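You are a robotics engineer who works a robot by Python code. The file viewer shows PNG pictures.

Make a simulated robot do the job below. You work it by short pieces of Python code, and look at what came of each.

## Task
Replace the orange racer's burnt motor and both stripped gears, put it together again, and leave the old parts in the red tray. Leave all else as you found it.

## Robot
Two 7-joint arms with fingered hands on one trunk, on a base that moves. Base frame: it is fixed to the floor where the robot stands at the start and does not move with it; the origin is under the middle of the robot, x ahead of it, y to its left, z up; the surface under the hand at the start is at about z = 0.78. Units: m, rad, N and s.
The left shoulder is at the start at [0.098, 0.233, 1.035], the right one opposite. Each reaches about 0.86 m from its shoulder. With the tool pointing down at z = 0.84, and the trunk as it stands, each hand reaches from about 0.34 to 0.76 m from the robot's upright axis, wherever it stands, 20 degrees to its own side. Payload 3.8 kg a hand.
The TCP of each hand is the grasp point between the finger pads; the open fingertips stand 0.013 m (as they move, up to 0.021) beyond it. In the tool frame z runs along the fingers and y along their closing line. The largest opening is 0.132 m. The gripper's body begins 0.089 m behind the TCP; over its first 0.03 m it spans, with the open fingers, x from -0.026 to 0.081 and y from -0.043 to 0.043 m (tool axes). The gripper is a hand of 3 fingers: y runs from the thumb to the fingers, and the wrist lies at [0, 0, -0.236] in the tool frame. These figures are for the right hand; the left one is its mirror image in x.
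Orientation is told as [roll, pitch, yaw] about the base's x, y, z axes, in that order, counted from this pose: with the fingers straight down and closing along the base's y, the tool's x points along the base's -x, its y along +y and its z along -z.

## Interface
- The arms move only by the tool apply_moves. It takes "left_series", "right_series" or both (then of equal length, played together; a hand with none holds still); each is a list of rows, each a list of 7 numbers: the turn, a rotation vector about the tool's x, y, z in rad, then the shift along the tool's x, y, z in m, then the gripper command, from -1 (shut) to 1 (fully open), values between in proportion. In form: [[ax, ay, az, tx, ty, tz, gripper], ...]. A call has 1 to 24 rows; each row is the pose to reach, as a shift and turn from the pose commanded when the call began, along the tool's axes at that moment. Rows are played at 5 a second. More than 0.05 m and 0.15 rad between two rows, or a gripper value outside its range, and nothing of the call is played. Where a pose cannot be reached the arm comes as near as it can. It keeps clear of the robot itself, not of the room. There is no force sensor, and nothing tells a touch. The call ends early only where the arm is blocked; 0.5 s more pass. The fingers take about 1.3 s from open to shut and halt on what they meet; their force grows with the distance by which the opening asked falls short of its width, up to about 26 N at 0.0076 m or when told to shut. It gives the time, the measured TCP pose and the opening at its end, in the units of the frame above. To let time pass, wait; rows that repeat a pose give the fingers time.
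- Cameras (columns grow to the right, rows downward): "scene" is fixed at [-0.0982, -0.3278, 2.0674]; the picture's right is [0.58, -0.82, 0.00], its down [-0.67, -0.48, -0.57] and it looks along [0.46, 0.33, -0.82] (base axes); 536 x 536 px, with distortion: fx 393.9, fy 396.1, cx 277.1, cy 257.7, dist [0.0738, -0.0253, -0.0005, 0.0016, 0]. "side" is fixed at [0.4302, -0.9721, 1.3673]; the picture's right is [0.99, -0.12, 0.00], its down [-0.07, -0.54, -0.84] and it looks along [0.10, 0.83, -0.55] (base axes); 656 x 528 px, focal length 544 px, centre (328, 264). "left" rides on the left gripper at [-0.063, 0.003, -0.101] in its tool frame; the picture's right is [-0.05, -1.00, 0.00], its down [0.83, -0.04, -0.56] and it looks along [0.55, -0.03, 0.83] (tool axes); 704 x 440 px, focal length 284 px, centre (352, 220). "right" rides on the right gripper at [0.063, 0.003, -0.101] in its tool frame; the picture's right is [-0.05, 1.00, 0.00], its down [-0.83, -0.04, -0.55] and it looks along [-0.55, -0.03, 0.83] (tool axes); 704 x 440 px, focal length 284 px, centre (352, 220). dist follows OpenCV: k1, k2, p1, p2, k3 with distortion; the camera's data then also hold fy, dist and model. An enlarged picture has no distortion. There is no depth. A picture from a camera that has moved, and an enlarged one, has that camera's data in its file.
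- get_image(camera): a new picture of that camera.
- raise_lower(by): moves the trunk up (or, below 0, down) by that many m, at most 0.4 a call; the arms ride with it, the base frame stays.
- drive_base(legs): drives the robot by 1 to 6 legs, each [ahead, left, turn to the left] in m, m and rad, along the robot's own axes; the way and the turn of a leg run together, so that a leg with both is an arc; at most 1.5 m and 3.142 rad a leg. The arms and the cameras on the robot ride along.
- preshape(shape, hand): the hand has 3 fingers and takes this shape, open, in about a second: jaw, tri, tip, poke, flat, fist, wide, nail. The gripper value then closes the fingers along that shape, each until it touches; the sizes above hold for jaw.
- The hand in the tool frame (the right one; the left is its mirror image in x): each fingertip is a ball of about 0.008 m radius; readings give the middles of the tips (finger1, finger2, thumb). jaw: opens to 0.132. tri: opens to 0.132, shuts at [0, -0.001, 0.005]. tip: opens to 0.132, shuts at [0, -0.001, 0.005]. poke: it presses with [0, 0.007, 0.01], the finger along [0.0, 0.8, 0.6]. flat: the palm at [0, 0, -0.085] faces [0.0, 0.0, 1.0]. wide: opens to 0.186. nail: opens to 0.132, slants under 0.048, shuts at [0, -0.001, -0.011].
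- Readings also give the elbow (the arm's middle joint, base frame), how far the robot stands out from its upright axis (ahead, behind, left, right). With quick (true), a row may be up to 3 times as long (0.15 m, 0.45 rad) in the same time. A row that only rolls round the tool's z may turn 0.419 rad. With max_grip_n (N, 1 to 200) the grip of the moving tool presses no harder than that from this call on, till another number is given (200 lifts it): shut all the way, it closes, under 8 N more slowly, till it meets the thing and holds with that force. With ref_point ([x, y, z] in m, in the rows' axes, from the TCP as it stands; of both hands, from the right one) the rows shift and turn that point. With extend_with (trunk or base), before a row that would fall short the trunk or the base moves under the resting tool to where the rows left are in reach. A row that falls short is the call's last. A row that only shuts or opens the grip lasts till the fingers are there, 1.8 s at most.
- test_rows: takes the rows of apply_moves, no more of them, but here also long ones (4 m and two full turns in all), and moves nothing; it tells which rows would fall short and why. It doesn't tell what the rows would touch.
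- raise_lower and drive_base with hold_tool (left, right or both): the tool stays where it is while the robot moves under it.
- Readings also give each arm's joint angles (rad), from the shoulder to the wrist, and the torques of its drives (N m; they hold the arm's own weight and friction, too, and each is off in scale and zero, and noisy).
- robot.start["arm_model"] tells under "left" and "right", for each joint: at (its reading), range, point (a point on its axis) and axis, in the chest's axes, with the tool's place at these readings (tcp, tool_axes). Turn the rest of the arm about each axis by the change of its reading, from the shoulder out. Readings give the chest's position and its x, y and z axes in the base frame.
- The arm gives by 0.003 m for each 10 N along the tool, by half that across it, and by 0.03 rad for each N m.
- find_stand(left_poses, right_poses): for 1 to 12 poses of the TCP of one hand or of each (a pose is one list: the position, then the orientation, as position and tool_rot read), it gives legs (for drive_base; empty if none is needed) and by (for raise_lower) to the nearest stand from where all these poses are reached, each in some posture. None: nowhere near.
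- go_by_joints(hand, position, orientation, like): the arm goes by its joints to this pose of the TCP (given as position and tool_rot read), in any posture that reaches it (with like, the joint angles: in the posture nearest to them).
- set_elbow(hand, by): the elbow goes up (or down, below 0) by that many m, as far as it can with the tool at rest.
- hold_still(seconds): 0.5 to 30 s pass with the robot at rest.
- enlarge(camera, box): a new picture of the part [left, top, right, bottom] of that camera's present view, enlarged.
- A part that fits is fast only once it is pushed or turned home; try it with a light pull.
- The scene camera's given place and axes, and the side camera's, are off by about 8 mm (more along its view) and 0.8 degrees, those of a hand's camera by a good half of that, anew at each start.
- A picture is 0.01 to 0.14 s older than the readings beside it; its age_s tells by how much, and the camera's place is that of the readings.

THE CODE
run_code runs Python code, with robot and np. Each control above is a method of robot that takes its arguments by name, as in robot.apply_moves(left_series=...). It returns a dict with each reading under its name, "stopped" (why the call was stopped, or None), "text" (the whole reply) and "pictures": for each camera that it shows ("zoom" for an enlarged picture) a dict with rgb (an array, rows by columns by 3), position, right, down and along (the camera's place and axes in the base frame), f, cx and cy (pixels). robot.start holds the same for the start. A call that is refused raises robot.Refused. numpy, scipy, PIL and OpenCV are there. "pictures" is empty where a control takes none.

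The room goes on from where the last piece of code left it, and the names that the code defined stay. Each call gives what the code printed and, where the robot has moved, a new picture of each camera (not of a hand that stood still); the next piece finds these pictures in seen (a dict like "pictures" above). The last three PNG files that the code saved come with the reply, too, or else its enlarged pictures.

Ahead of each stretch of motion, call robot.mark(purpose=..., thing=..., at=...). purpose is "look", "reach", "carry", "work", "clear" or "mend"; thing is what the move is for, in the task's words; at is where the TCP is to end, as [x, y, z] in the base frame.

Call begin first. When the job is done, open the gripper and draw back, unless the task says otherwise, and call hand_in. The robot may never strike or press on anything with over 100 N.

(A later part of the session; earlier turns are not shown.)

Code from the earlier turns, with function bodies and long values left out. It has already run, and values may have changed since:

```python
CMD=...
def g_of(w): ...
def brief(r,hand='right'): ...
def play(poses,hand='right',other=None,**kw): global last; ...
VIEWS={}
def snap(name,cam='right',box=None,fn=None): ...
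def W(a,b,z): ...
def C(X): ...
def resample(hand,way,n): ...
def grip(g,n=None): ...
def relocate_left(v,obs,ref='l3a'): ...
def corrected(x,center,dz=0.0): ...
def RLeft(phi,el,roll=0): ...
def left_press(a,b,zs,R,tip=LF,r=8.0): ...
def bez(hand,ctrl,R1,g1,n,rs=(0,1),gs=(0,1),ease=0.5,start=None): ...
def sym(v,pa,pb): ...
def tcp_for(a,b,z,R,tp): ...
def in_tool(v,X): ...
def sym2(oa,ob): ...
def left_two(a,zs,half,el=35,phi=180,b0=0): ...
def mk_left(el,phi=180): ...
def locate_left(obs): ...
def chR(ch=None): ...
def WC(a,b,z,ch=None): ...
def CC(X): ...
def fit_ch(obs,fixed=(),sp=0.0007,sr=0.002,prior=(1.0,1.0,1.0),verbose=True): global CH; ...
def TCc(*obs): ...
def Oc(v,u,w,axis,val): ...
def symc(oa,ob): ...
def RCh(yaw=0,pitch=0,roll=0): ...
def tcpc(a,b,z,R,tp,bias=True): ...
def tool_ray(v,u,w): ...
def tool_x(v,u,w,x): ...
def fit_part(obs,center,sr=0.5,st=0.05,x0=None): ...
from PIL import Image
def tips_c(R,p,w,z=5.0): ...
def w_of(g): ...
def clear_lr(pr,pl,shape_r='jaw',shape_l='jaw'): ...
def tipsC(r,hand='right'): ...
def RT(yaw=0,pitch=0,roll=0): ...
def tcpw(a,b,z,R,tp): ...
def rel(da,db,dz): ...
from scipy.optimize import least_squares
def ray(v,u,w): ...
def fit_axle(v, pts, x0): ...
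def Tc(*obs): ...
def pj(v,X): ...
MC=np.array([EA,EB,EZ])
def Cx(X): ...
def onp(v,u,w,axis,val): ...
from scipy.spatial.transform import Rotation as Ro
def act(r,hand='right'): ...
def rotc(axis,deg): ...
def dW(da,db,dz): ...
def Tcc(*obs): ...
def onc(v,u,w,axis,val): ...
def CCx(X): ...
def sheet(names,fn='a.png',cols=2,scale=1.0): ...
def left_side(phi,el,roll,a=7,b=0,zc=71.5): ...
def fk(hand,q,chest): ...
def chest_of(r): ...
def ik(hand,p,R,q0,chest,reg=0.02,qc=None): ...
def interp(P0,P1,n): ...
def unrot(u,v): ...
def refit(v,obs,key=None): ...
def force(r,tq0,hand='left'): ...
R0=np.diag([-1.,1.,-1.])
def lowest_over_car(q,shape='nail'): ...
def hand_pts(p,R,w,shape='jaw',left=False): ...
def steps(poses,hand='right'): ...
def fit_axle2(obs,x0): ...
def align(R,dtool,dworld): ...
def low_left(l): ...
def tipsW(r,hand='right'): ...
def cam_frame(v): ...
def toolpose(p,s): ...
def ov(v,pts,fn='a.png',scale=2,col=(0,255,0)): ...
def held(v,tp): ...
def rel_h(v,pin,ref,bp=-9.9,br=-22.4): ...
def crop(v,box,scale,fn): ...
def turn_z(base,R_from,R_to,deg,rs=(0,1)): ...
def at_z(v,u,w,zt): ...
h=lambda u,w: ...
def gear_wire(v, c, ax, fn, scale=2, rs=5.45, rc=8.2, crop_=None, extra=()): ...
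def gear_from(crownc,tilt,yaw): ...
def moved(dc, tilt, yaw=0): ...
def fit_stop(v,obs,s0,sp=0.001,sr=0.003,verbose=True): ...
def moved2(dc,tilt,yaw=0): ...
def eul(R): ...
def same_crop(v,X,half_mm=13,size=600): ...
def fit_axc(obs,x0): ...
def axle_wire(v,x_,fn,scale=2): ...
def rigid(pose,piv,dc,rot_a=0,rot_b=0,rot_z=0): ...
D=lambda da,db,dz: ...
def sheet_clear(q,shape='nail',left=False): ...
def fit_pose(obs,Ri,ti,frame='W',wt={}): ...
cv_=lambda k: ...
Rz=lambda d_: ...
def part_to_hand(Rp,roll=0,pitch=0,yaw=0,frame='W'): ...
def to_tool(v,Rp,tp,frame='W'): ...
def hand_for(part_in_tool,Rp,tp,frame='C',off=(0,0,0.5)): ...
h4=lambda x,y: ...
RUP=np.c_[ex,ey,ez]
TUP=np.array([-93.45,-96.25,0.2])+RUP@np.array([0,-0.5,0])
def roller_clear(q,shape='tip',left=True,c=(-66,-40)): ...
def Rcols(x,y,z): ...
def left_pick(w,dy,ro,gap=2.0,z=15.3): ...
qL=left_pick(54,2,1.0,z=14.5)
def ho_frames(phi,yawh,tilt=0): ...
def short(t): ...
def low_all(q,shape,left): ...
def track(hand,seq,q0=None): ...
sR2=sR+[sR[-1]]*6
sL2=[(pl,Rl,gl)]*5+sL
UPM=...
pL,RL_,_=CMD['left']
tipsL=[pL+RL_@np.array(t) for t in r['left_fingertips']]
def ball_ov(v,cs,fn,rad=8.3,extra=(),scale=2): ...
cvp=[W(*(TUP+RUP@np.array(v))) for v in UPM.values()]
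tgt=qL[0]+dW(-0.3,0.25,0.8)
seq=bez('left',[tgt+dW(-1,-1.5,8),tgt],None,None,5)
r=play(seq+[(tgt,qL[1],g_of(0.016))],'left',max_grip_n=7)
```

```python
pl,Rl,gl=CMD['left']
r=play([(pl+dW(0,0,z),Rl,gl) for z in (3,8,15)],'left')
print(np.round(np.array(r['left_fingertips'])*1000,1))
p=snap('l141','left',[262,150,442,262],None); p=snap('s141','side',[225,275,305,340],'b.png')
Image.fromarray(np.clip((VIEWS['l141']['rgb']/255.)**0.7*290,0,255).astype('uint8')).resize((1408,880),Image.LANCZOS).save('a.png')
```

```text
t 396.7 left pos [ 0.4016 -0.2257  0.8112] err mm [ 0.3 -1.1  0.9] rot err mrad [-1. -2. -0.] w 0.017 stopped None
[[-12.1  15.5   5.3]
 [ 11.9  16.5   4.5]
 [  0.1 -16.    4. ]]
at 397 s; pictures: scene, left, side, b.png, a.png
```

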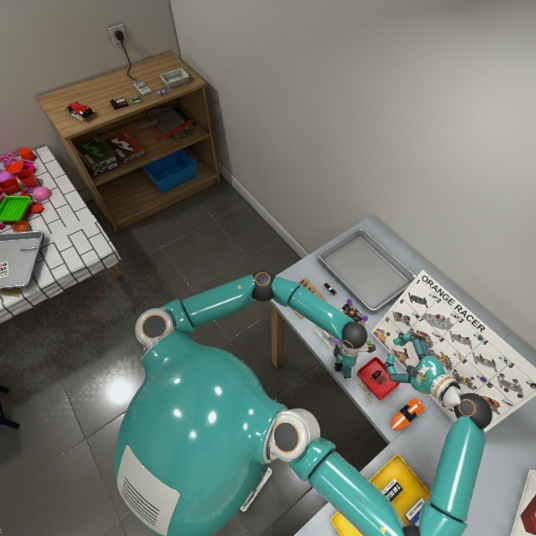

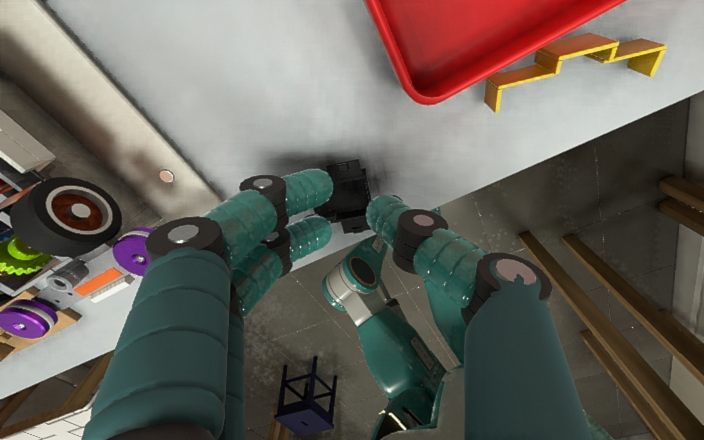

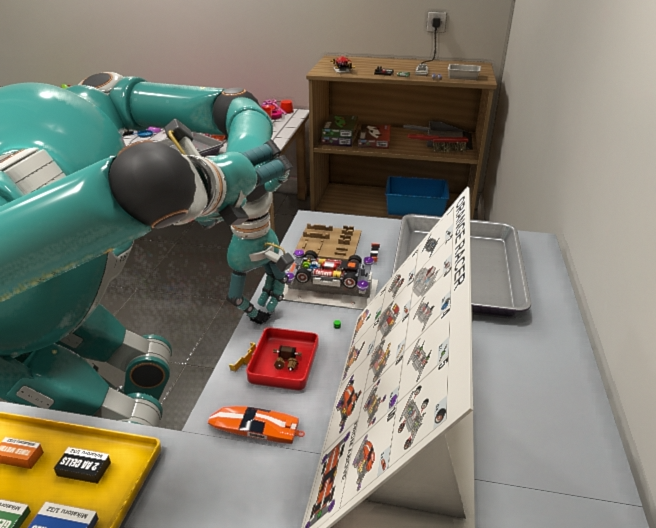

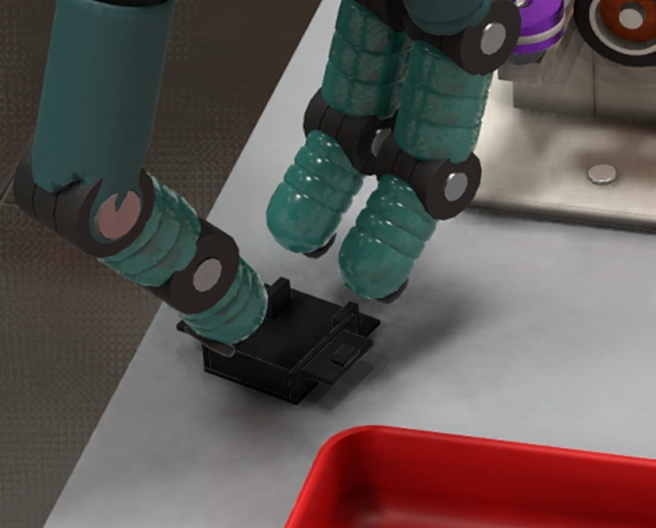

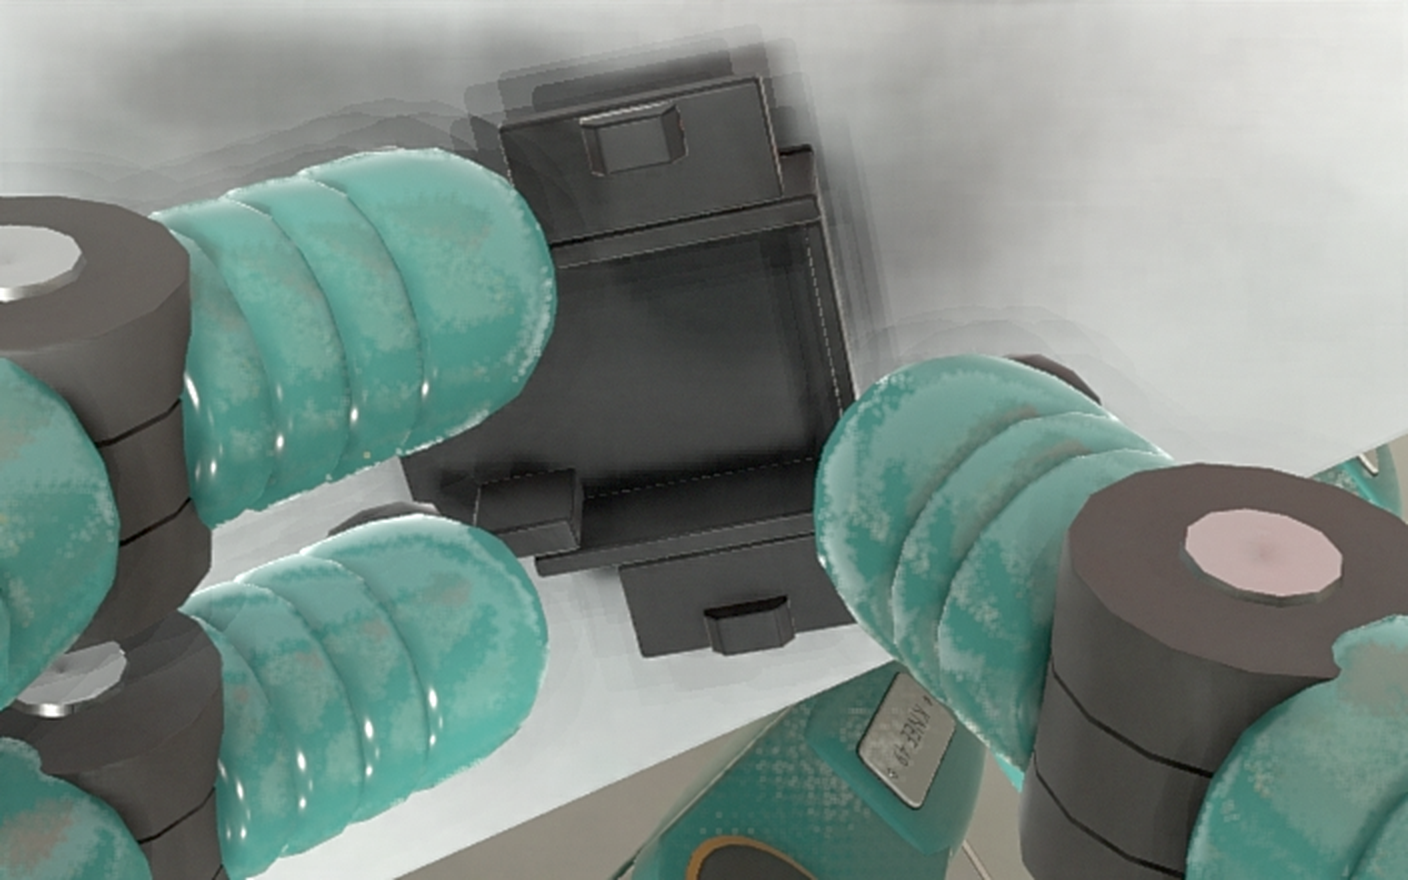

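```python
p=snap('s141z','side',[243,298,283,330],None)
Image.fromarray(np.clip((VIEWS['s141z']['rgb']/255.)**0.55*300,0,255).astype('uint8')).resize((1312,1056),Image.LANCZOS).save('a.png')
def fit_flat(obs,t0,az0,z0=0.3):
    def f(x):
        R=Rz(x[2]-55.6)@RUP
        return np.concatenate([pj(v,W(*(np.array([x[0],x[1],z0])+R@np.array(X,float))))[0]-[a,b] for v,X,a,b in obs])
    s=least_squares(f,[t0[0],t0[1],az0]); print(np.round(s.x,2),np.round(s.fun,1)); return Rz(s.x[2]-55.6)@RUP,np.array([s.x[0],s.x[1],z0]),s.x[2]
# check of the side camera on the earlier pose
_=fit_flat([('s138u',UPM[k],*h(u,w)) for k,u,w in [('wAo',243,375),('wAi',468,251),('wBo',703,698),('wBi',930,568),('walAo',308,455),('walBo',580,643),('lugA',712,258),('lugB',942,417),('plA',765,308),('plB',1043,497)]],TUP,55.6); print(TUP)
RUP2,TUP2,az2=fit_flat([('s141',UPM[k],u,w) for k,u,w in [('wBo',330,384),('wBi',374,342),('walBo',297,376),('walAo',204,347),('plB',381,320),('lugA',281,278),('wAo',177,326)]],TUP,65)
```

```text
[-93.71 -95.61  55.27] [-0.4 -0.9  1.9 -0.4  0.2  1.5  2.1  1.7 -0.6 -0.1 -1.1  2.5 -1.1  2.1 -1.   1.6  0.5 -4.3 -0.4 -4. ]
[-93.0374 -96.5325   0.2   ]
[-102.56 -101.98   72.46] [ 2.6 -0.4  0.7  0.2 -2.3  1.  -1.  -3.1 -0.1 -0.4  0.5  1.3 -0.4  1.4]
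at 397 s; pictures: a.png
```

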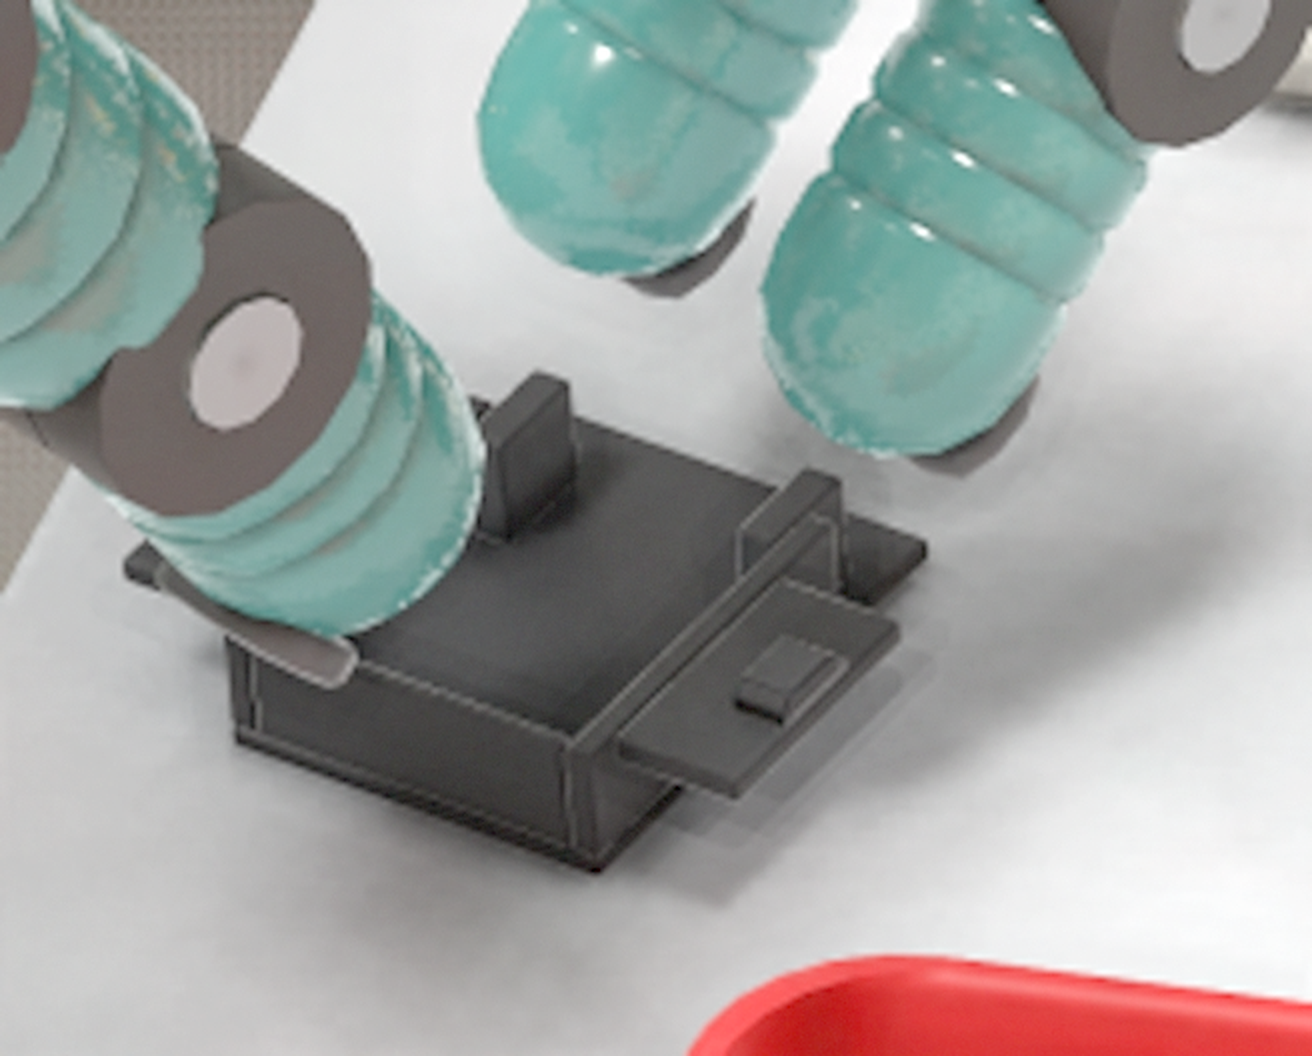

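```python
RUP2,TUP2,az2=fit_flat([('s141z',UPM[k],*h(u,w)) for k,u,w in [('wBo',735,783),('wBi',899,625),('walBo',583,753),('plB',926,545),('lugA',543,371),('lugB',838,480),('wAo',124,563)]],TUP2,72)
def on_tool_plane(v,u,w,pose,xval):
    o,d=ray(v,u,w); ot=pose[1].T@(o-pose[0])*1000; dt=pose[1].T@d; return np.round(ot+dt*(xval-ot[0])/dt[0],1)
po=VIEWS['r131']['cmd']; po=(po[0]+dW(0,0,1),po[1])
for nm,u,w,xv in [('f knuckle c',25,92,21),('f knuckle rim',0,62,21),('f knuckle rim bottom',28,123,21),('f mid c',112,218,20),('f mid bottom',112,246,20),('f mid left',80,212,20),('t knuckle',604,190,10),('t mid',537,283,9)]:
    print(nm,on_tool_plane('s131',u,w,po,xv))
Pn,rn=hand_pts(po[0],po[1],30,'nail')
from PIL import ImageDraw
im=Image.fromarray(VIEWS['s131']['rgb']).resize((1312,1056),Image.LANCZOS); dr=ImageDraw.Draw(im)
for c,rad in list(zip(Pn,rn))[:45]:
    (u,w),z=pj('s131',W(*c)); rr=VIEWS['s131']['f']*rad/1000/z*2; u=(u+.5)*2; w=(w+.5)*2; dr.ellipse([u-rr,w-rr,u+rr,w+rr],outline=(255,255,0))
im.save('a.png')
lugm=TUP2+RUP2@np.array([-10.7,0,0])
def left_nail(w,dy,ro,gap=2.0,z=2.3):
    RL_=MC.T@Rz(az2-90+dy)@Ro.from_euler('x',ro,degrees=True).as_matrix()@R0
    yv=MC@RL_[:,1]; yv[2]=0; yv/=np.linalg.norm(yv)
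    c=lugm+yv*(gap+8.9*np.sin(np.radians(abs(dy)))-(w+7.5)/2)
    return (W(c[0],c[1],z),RL_,g_of(w/1000))
for w in (28,46):
  for dy in (0,6,12,18):
    print(w,dy,[roller_clear(left_nail(w,dy,ro),'nail') for ro in (1.5,4)], np.round(C(left_nail(w,dy,2)[0]),1))
```

```text
[-102.82 -101.35   71.7 ] [-1.6  1.6  1.  -0.4  0.3  3.   1.6 -4.8 -1.5  1.2  0.4  0.9 -0.2 -1.7]
f knuckle c [ 21.   58.1 -50. ]
f knuckle rim [ 21.   62.7 -56.7]
f knuckle rim bottom [ 21.   58.3 -41.7]
f mid c [ 20.   42.8 -19.3]
f mid bottom [ 20.   43.6 -11.3]
f mid left [ 20.   49.9 -18.9]
t knuckle [ 10.  -58.3 -47.3]
t mid [  9.  -43.4 -16.8]
28 0 [-2.5, -0.1] [-104.4 -106.1    2.3]
28 6 [-3.1, -0.9] [-102.6 -105.7    2.3]
28 12 [-2.0, -0.3] [-101.  -105.     2.3]
28 18 [0.7, 1.8] [ -99.5 -104.2    2.3]
46 0 [1.9, 4.3] [-107.2 -114.7    2.3]
46 6 [0.9, 3.2] [-104.5 -114.5    2.3]
46 12 [1.2, 3.1] [-102.  -114.     2.3]
46 18 [2.8, 4.2] [ -99.6 -113.2    2.3]
at 397 s; pictures: a.png
```

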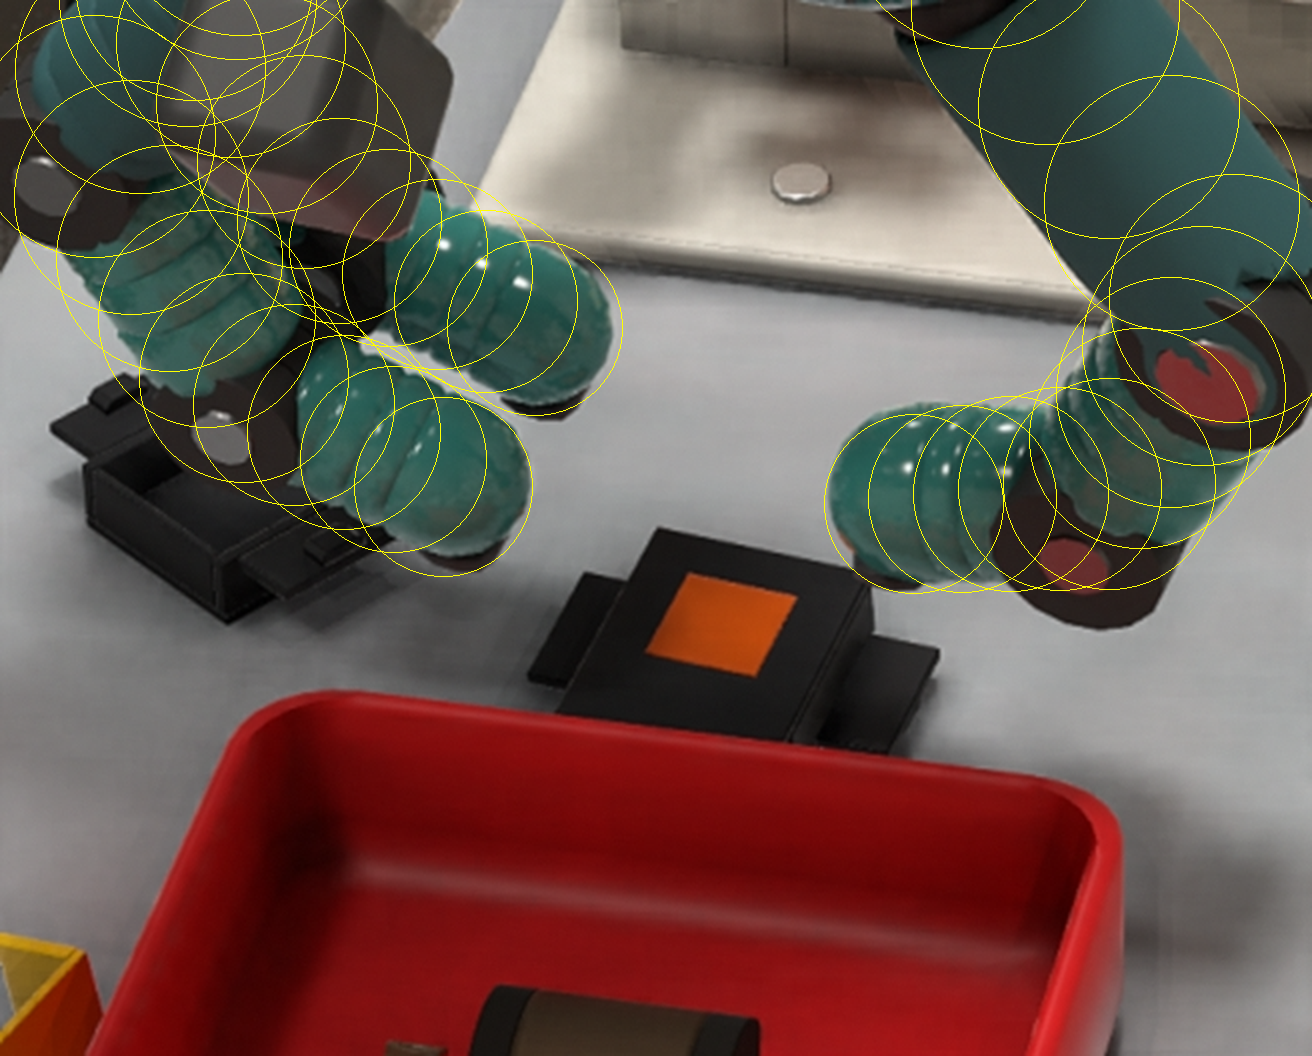

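```python
qN=left_nail(44,0,2.0); print(np.round(C(qN[0]),1))
up=qN[0]+dW(-3,-3,85)
seq=bez('left',[up],qN[1],g_of(0.05),4)
print([float(clear_lr(CMD['right'],q,'nail','tip')[0]) for q in seq], roller_clear((up,qN[1],1.0),'tip'))
r=play(seq,'left')
r=robot.preshape(shape='nail',hand='left'); CMD['left'][2]=1.0; last=r; brief(r,'left')
hovN=qN[0]+dW(-1,-3,24)
seq=bez('left',[hovN],None,qN[2],8,gs=(0,0.55),ease=0.8)
print([roller_clear(q,'nail') for q in seq])
```

```text
[-106.9 -113.7    2.3]
[57.2, 54.6, 50.8, 49.6] 23.1
t 397.9 left pos [ 0.3898 -0.2297  0.8681] err mm [-1.  -0.7  0.8] rot err mrad [-1. -4. -1.] w 0.05 stopped None
t 398.8 left pos [ 0.3899 -0.2298  0.8679] err mm [-0.9 -0.8  0.6] rot err mrad [-2. -1. -3.] w 0.1247 stopped None
[21.8, 21.7, 25.3, 29.1, 19.7, 16.2, 13.6, 12.3]
at 399 s; pictures: scene, left, side
```

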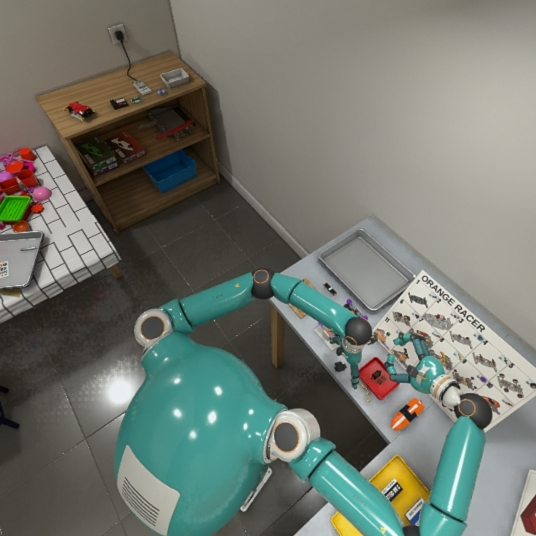

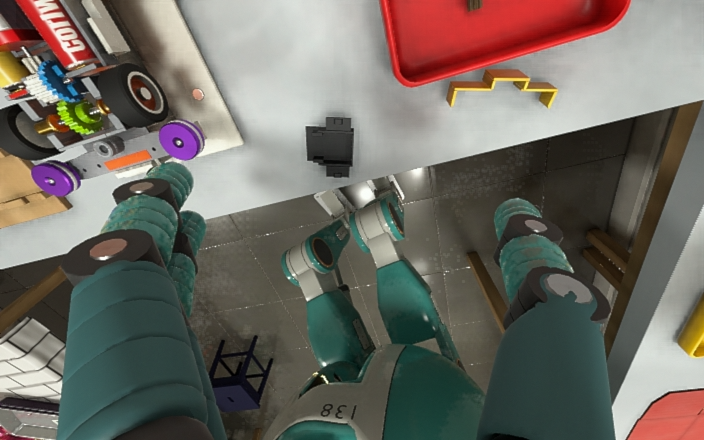

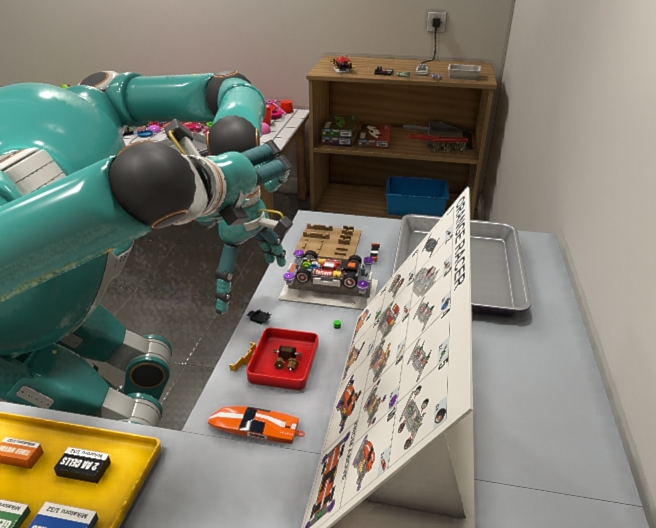

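```python
hovN=qN[0]+dW(-0.7,-2,16)
seq=bez('left',[hovN],None,qN[2],9,gs=(0,0.35),ease=0.9)
print([roller_clear(q,'nail') for q in seq])
r=play(seq,'left',max_grip_n=9)
print(np.round(np.array(r['left_fingertips'])*1000,1))
pL,RL_,_=CMD['left']; tipsL=[pL+RL_@np.array(t) for t in r['left_fingertips']]
cvp=[W(*(TUP2+RUP2@np.array(v))) for v in UPM.values()]
p=snap('l142','left',[222,110,442,247],None); p=snap('s142','side',[215,265,305,337],None)
ball_ov('l142',tipsL,'a.png',rad=7.8,extra=cvp); ball_ov('s142',tipsL,'b.png',rad=7.8,extra=cvp)
p=snap('l142r','left',[20,150,260,330],'c.png')
```

```text
[24.2, 28.4, 35.9, 27.0, 19.8, 15.5, 12.2, 9.8, 8.7]
t 401.2 left pos [ 0.3934 -0.2296  0.7977] err mm [ 0.1 -0.8 -0.6] rot err mrad [-1. -4. -2.] w 0.0458 stopped None
[[-12.   28.7 -11.1]
 [ 12.3  29.7 -10.9]
 [  0.3 -31.9  -9.2]]
at 401 s; pictures: scene, left, side, a.png, b.png, c.png
```

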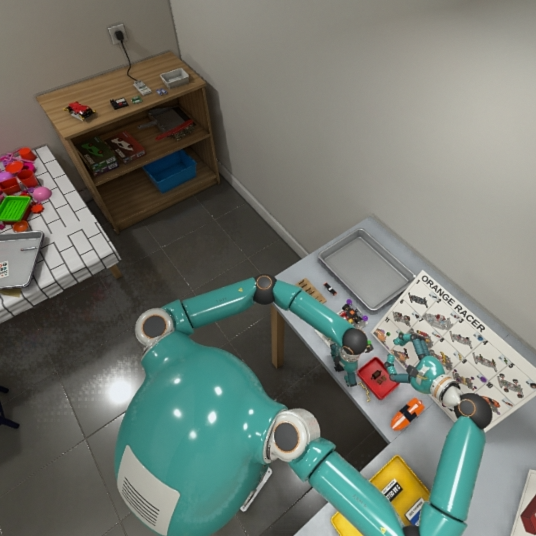

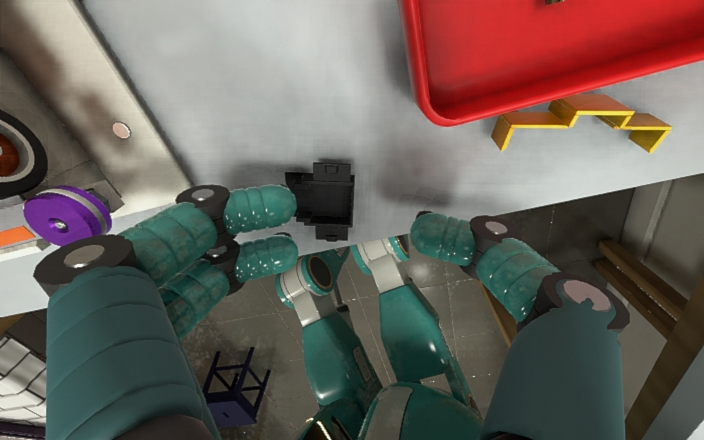

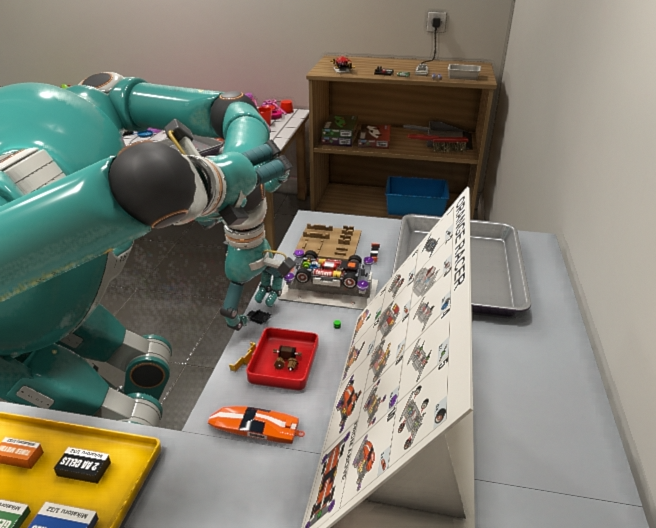

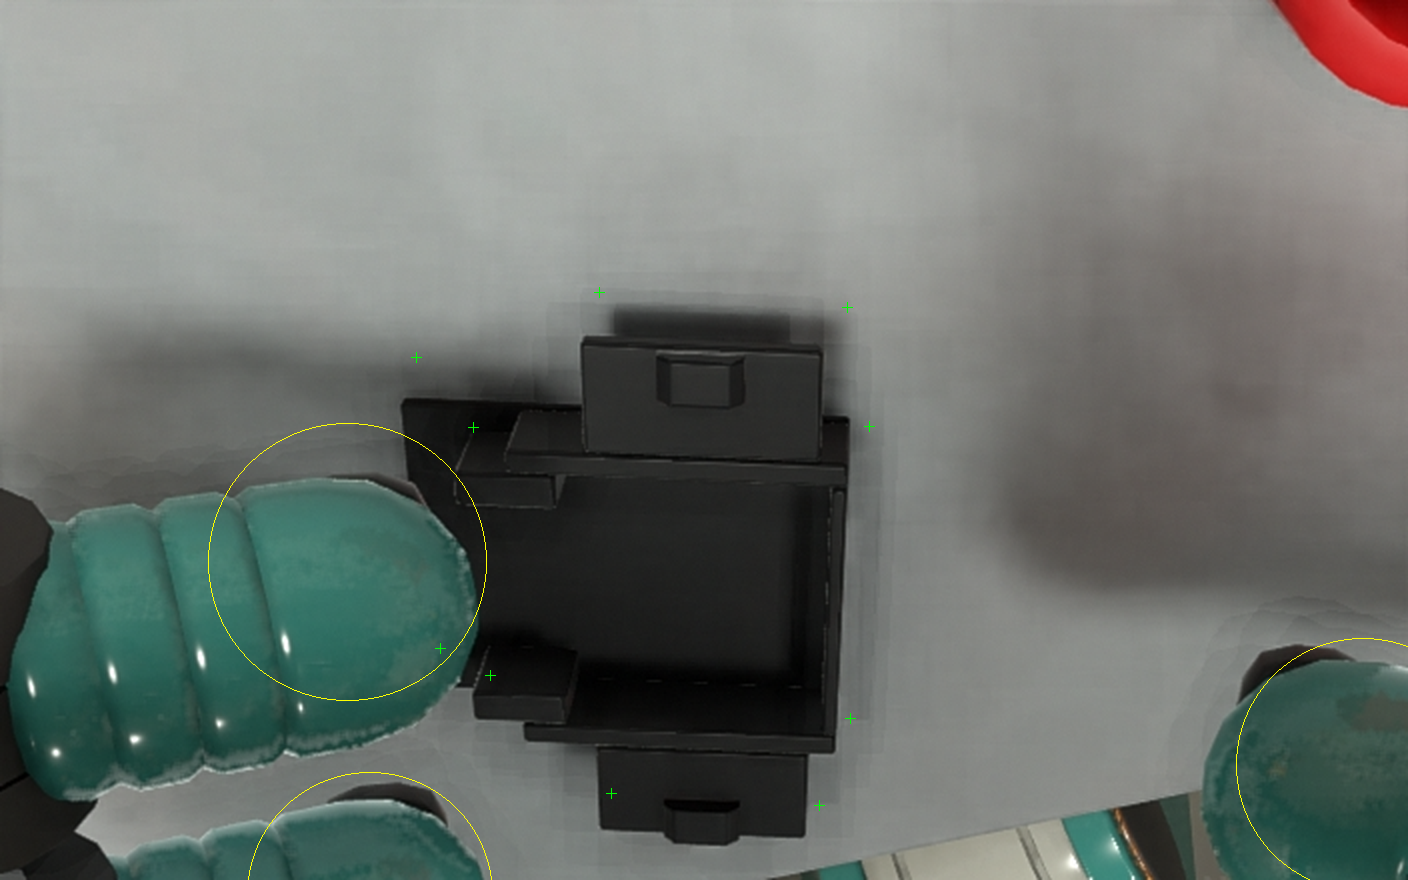

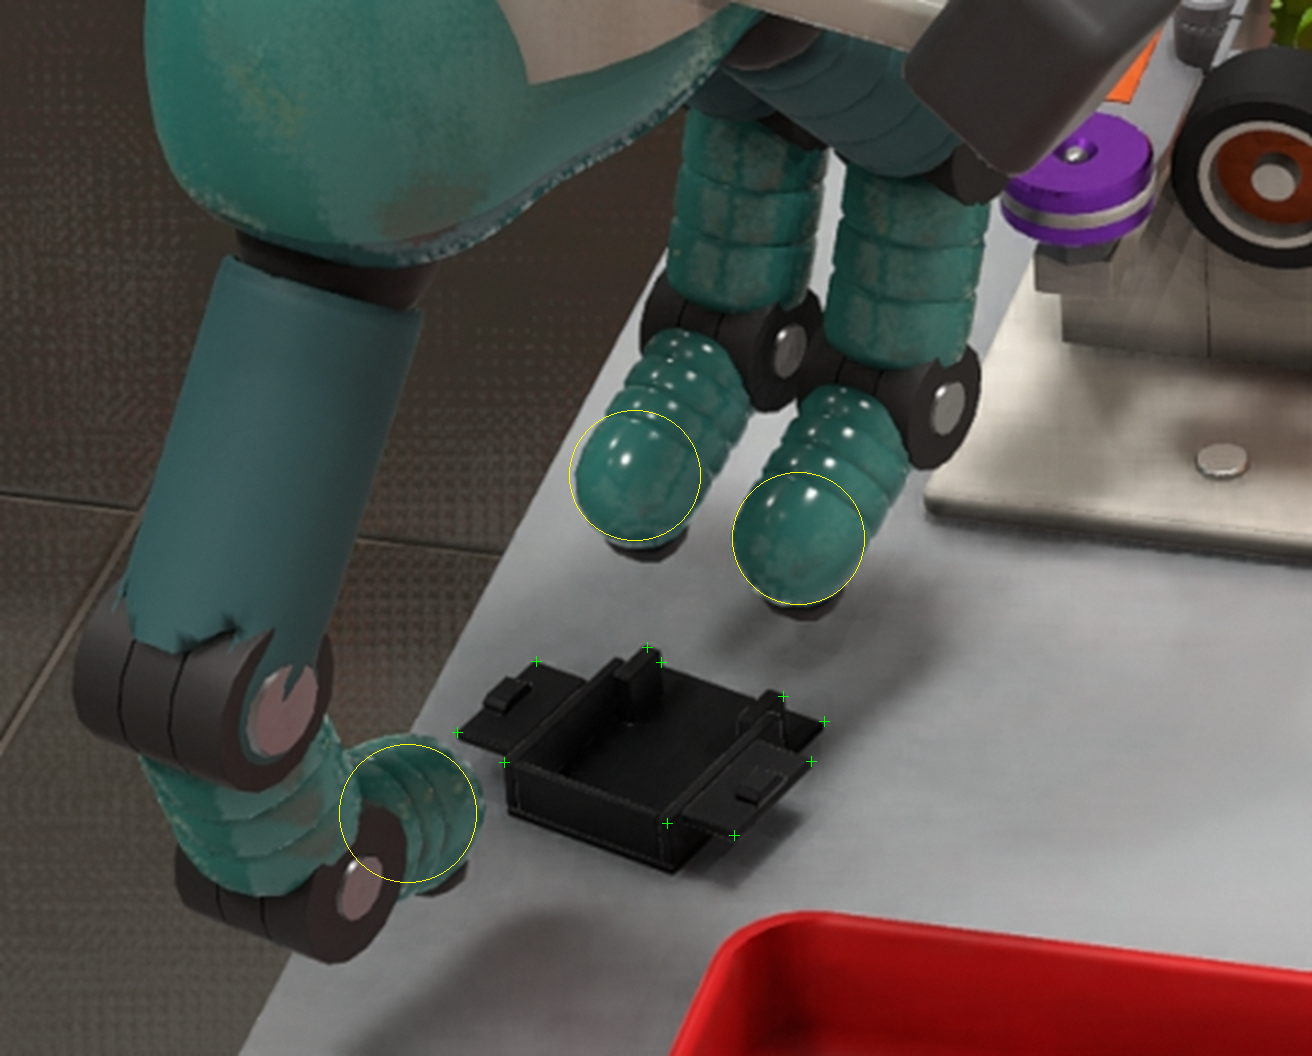

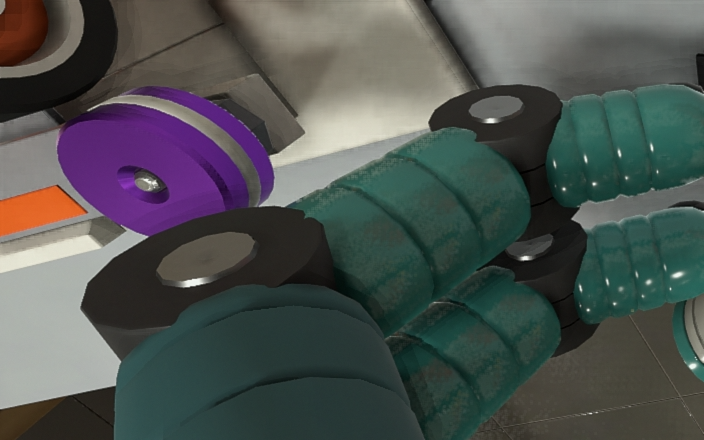

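```python
qN=left_nail(44,0,1.3,gap=3.2,z=2.4)
seq=bez('left',[qN[0]],qN[1],None,4)
print([roller_clear(q,'nail') for q in seq])
r=play(seq+[(qN[0],qN[1],g_of(0.012))],'left',max_grip_n=8)
print(np.round(np.array(r['left_fingertips'])*1000,1))
p=snap('l143','left',[262,150,442,262],None); p=snap('s143','side',[225,275,305,340],'b.png')
Image.fromarray(np.clip((VIEWS['l143']['rgb']/255.)**0.7*290,0,255).astype('uint8')).resize((1408,880),Image.LANCZOS).save('a.png')
```

```text
[6.7, 4.2, 1.3, 0.1]
t 403.7 left pos [ 0.395  -0.2271  0.7841] err mm [-0.3 -1.   1.7] rot err mrad [ 1. -4. -5.] w 0.0197 stopped None
[[-11.9  17.6  -9.7]
 [ 11.9  16.9 -11.5]
 [  0.4 -21.1 -11.6]]
at 404 s; pictures: scene, left, side, b.png, a.png
```

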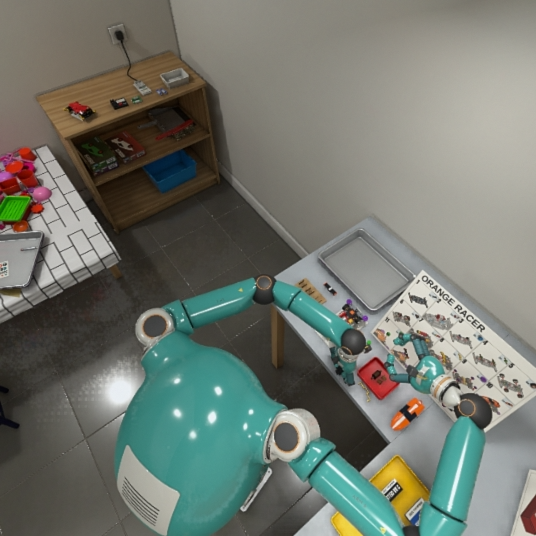

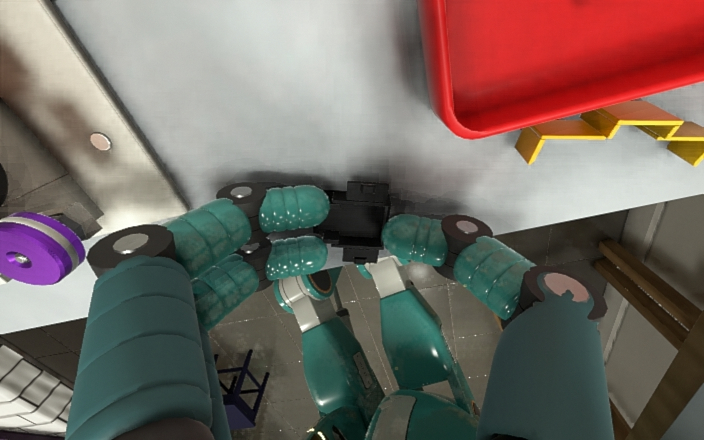

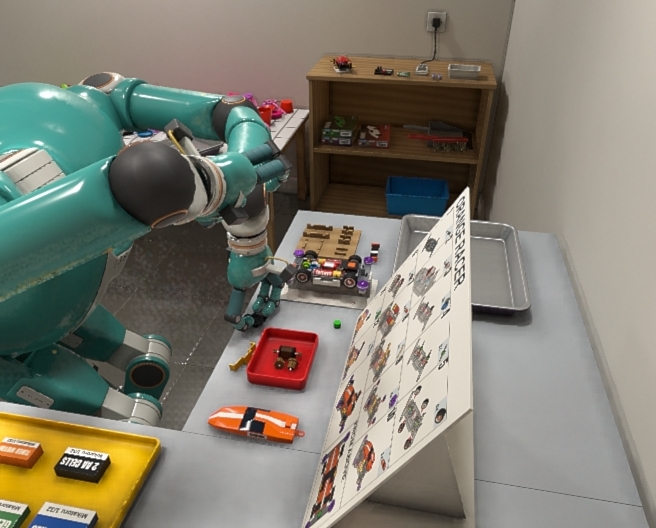

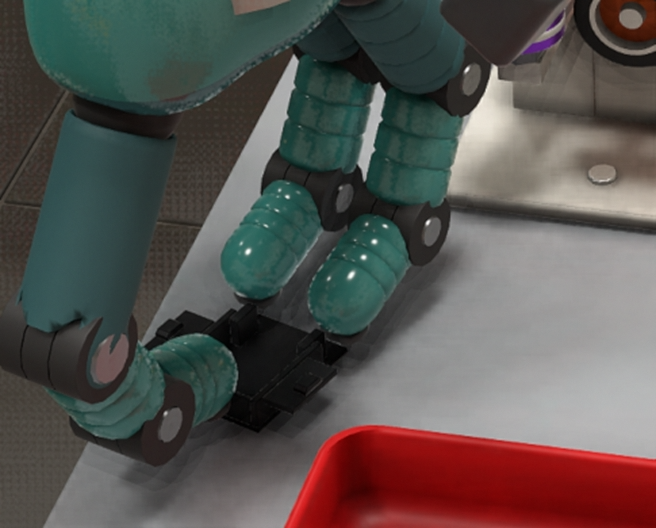

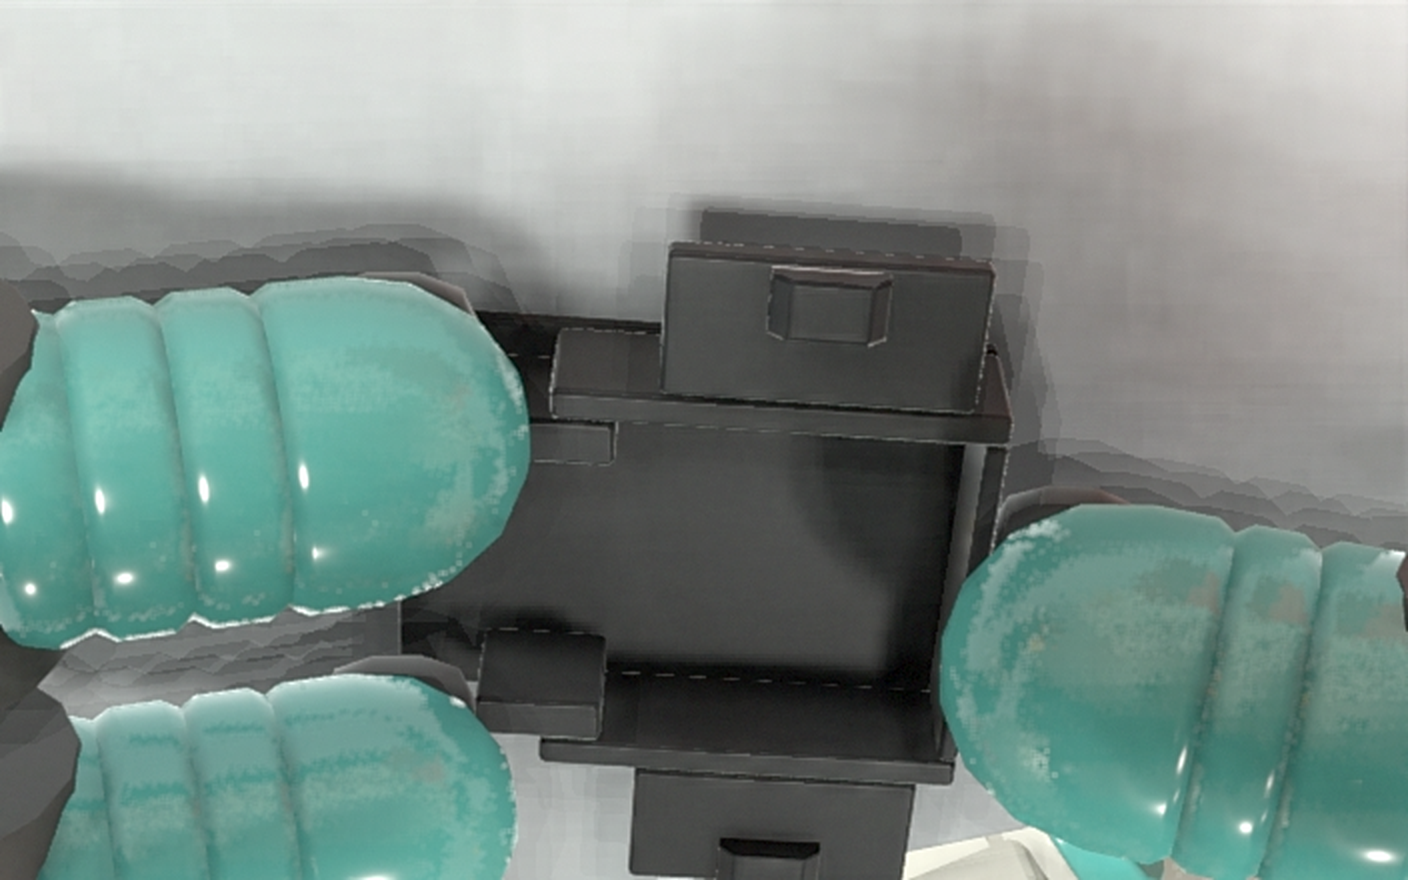

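```python
p=snap('s143z','side',[240,300,280,332],None)
Image.fromarray(np.clip((VIEWS['s143z']['rgb']/255.)**0.55*300,0,255).astype('uint8')).resize((1312,1056),Image.LANCZOS).save('b.png')
p=snap('l143z','left',[295,200,385,275],None)
Image.fromarray(np.clip((VIEWS['l143z']['rgb']/255.)**0.6*300,0,255).astype('uint8')).resize((1408,880),Image.LANCZOS).save('a.png')
R3,T3,a3=fit_flat([('s143',UPM[k],u,w) for k,u,w in [('wBo',291,409),('wBi',337,367),('plB',347,349),('wAo',157,329),('wAi',190,308),('lugA',249,303)]],TUP2,72)
pL,RL_,_=CMD['left']
for t in r['left_fingertips']: print(np.round(R3.T@(Cx(pL+dW(0,0,1)+RL_@np.array(t))-T3),1))
```

```text
[-107.29 -110.12   67.01] [ -2.1  -1.1   0.7   1.2   4.7  -4.  -13.1  12.4   3.4  -4.8   6.6  -4.4]
[-16.3 -12.1 -13.2]
[-13.6  11.6 -15. ]
[ 23.3  -3.  -14.2]
at 404 s; pictures: b.png, a.png
```

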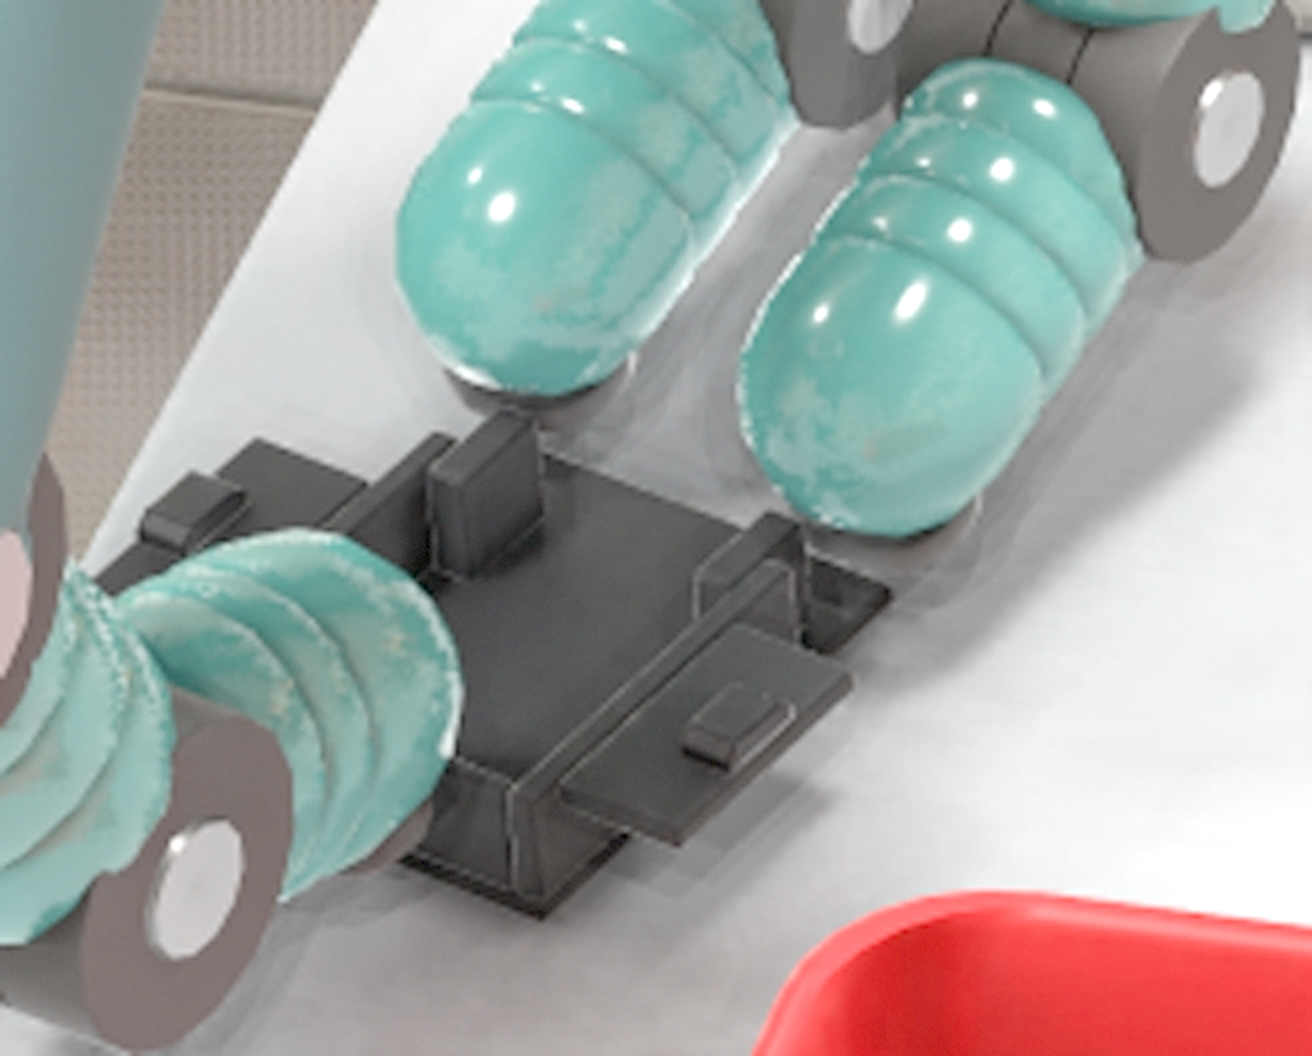

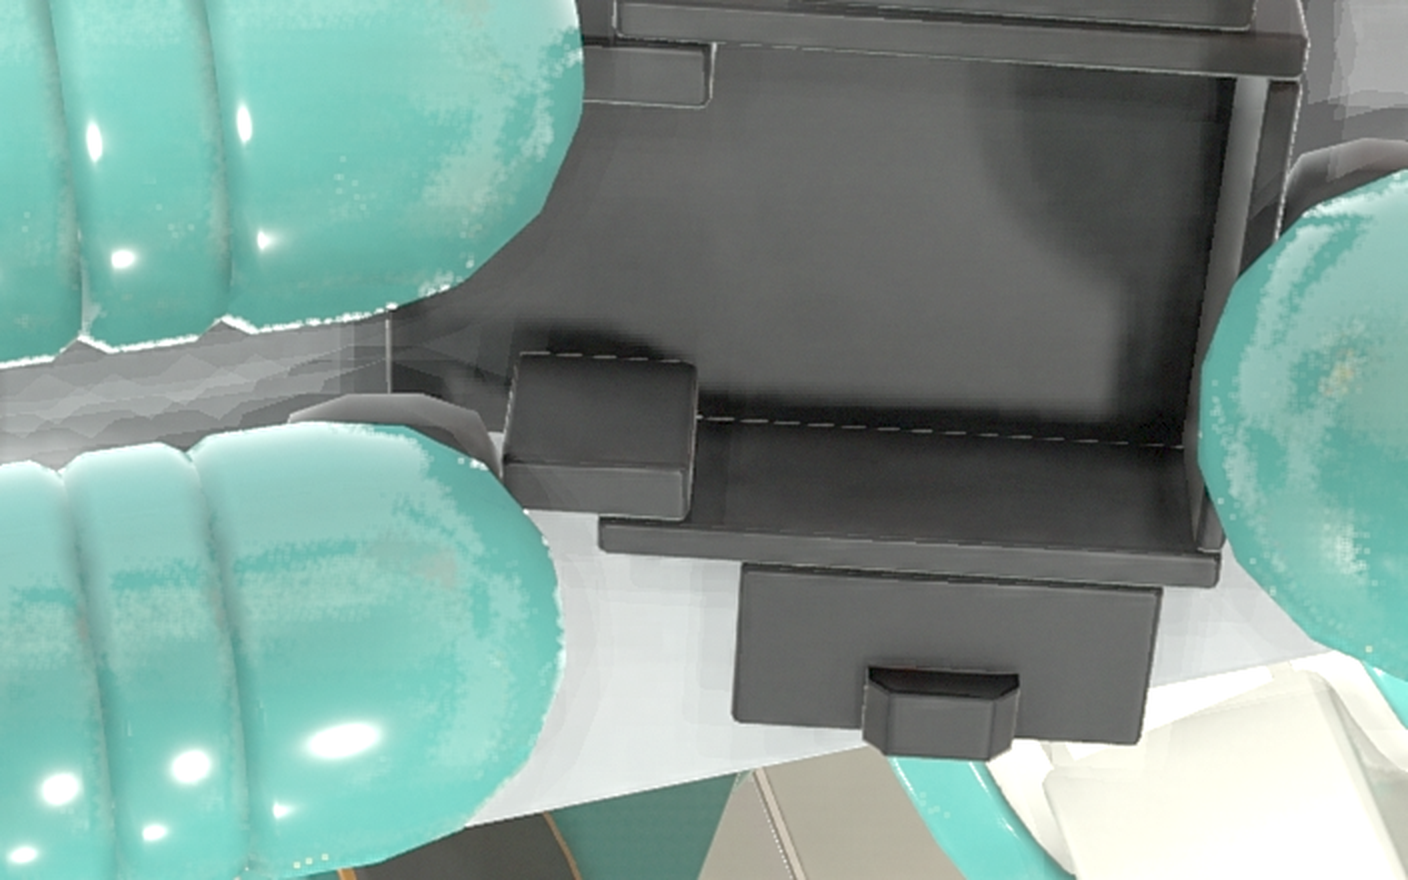

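```python
UPM2=dict(UPM); UPM2['walAi']=(-7,11.7,-7.4); UPM2['topBo']=(15.85,-11.9,0)
o=[('s143z',UPM2[k],*h(u,w)) for k,u,w in [('wBo',678,830),('wBi',853,675),('walBo',524,795),('plB',892,590),('wAi',258,438),('lugA',505,408),('lugB',803,522),('walAi',438,432),('topBo',545,918)]]
def fit_pose_z(obs,Ri,ti):
    def f(x):
        R=Ro.from_rotvec(x[:3]).as_matrix()@Ri
        P_=np.array([x[3:]+R@np.array(c) for c in [(15.85,11.9,0),(15.85,-11.9,0),(-15.85,11.9,0),(-15.85,-11.9,0)]])
        return np.r_[np.concatenate([pj(v,W(*(x[3:]+R@np.array(X,float))))[0]-[a,b] for v,X,a,b in obs]),(P_[:,2].min()-0.3)*10]
    s=least_squares(f,np.r_[0.001,0.002,0,ti]); R=Ro.from_rotvec(s.x[:3]).as_matrix()@Ri; print(np.round(np.degrees(Ri.T@s.x[:3]),1),np.round(s.x[3:],1),np.round(s.fun,0)); return R,s.x[3:]
R3,T3=fit_pose_z(o,RUP2,TUP2+[-3,-10,0])
for t in r['left_fingertips']: print(np.round(R3.T@(Cx(pL+dW(0,0,1)+RL_@np.array(t))-T3),1))
ball_ov('s143z',[pL+dW(0,0,1)+RL_@np.array(t) for t in r['left_fingertips']],'a.png',rad=7.8,extra=[W(*(T3+R3@np.array(v))) for v in UPM2.values()])
```

```text
[-0.3  1.   1.4] [-107.4 -112.     0.6] [-1.  1.  1. -1.  2.  2.  0. -3.  1. -2.  0.  2. -1.  3. -0.  2. -3. -3.  0.]
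[-17.1 -12.5 -13.2]
[-15.8  11.3 -14.8]
[ 21.9  -1.1 -13.5]
at 404 s; pictures: a.png
```

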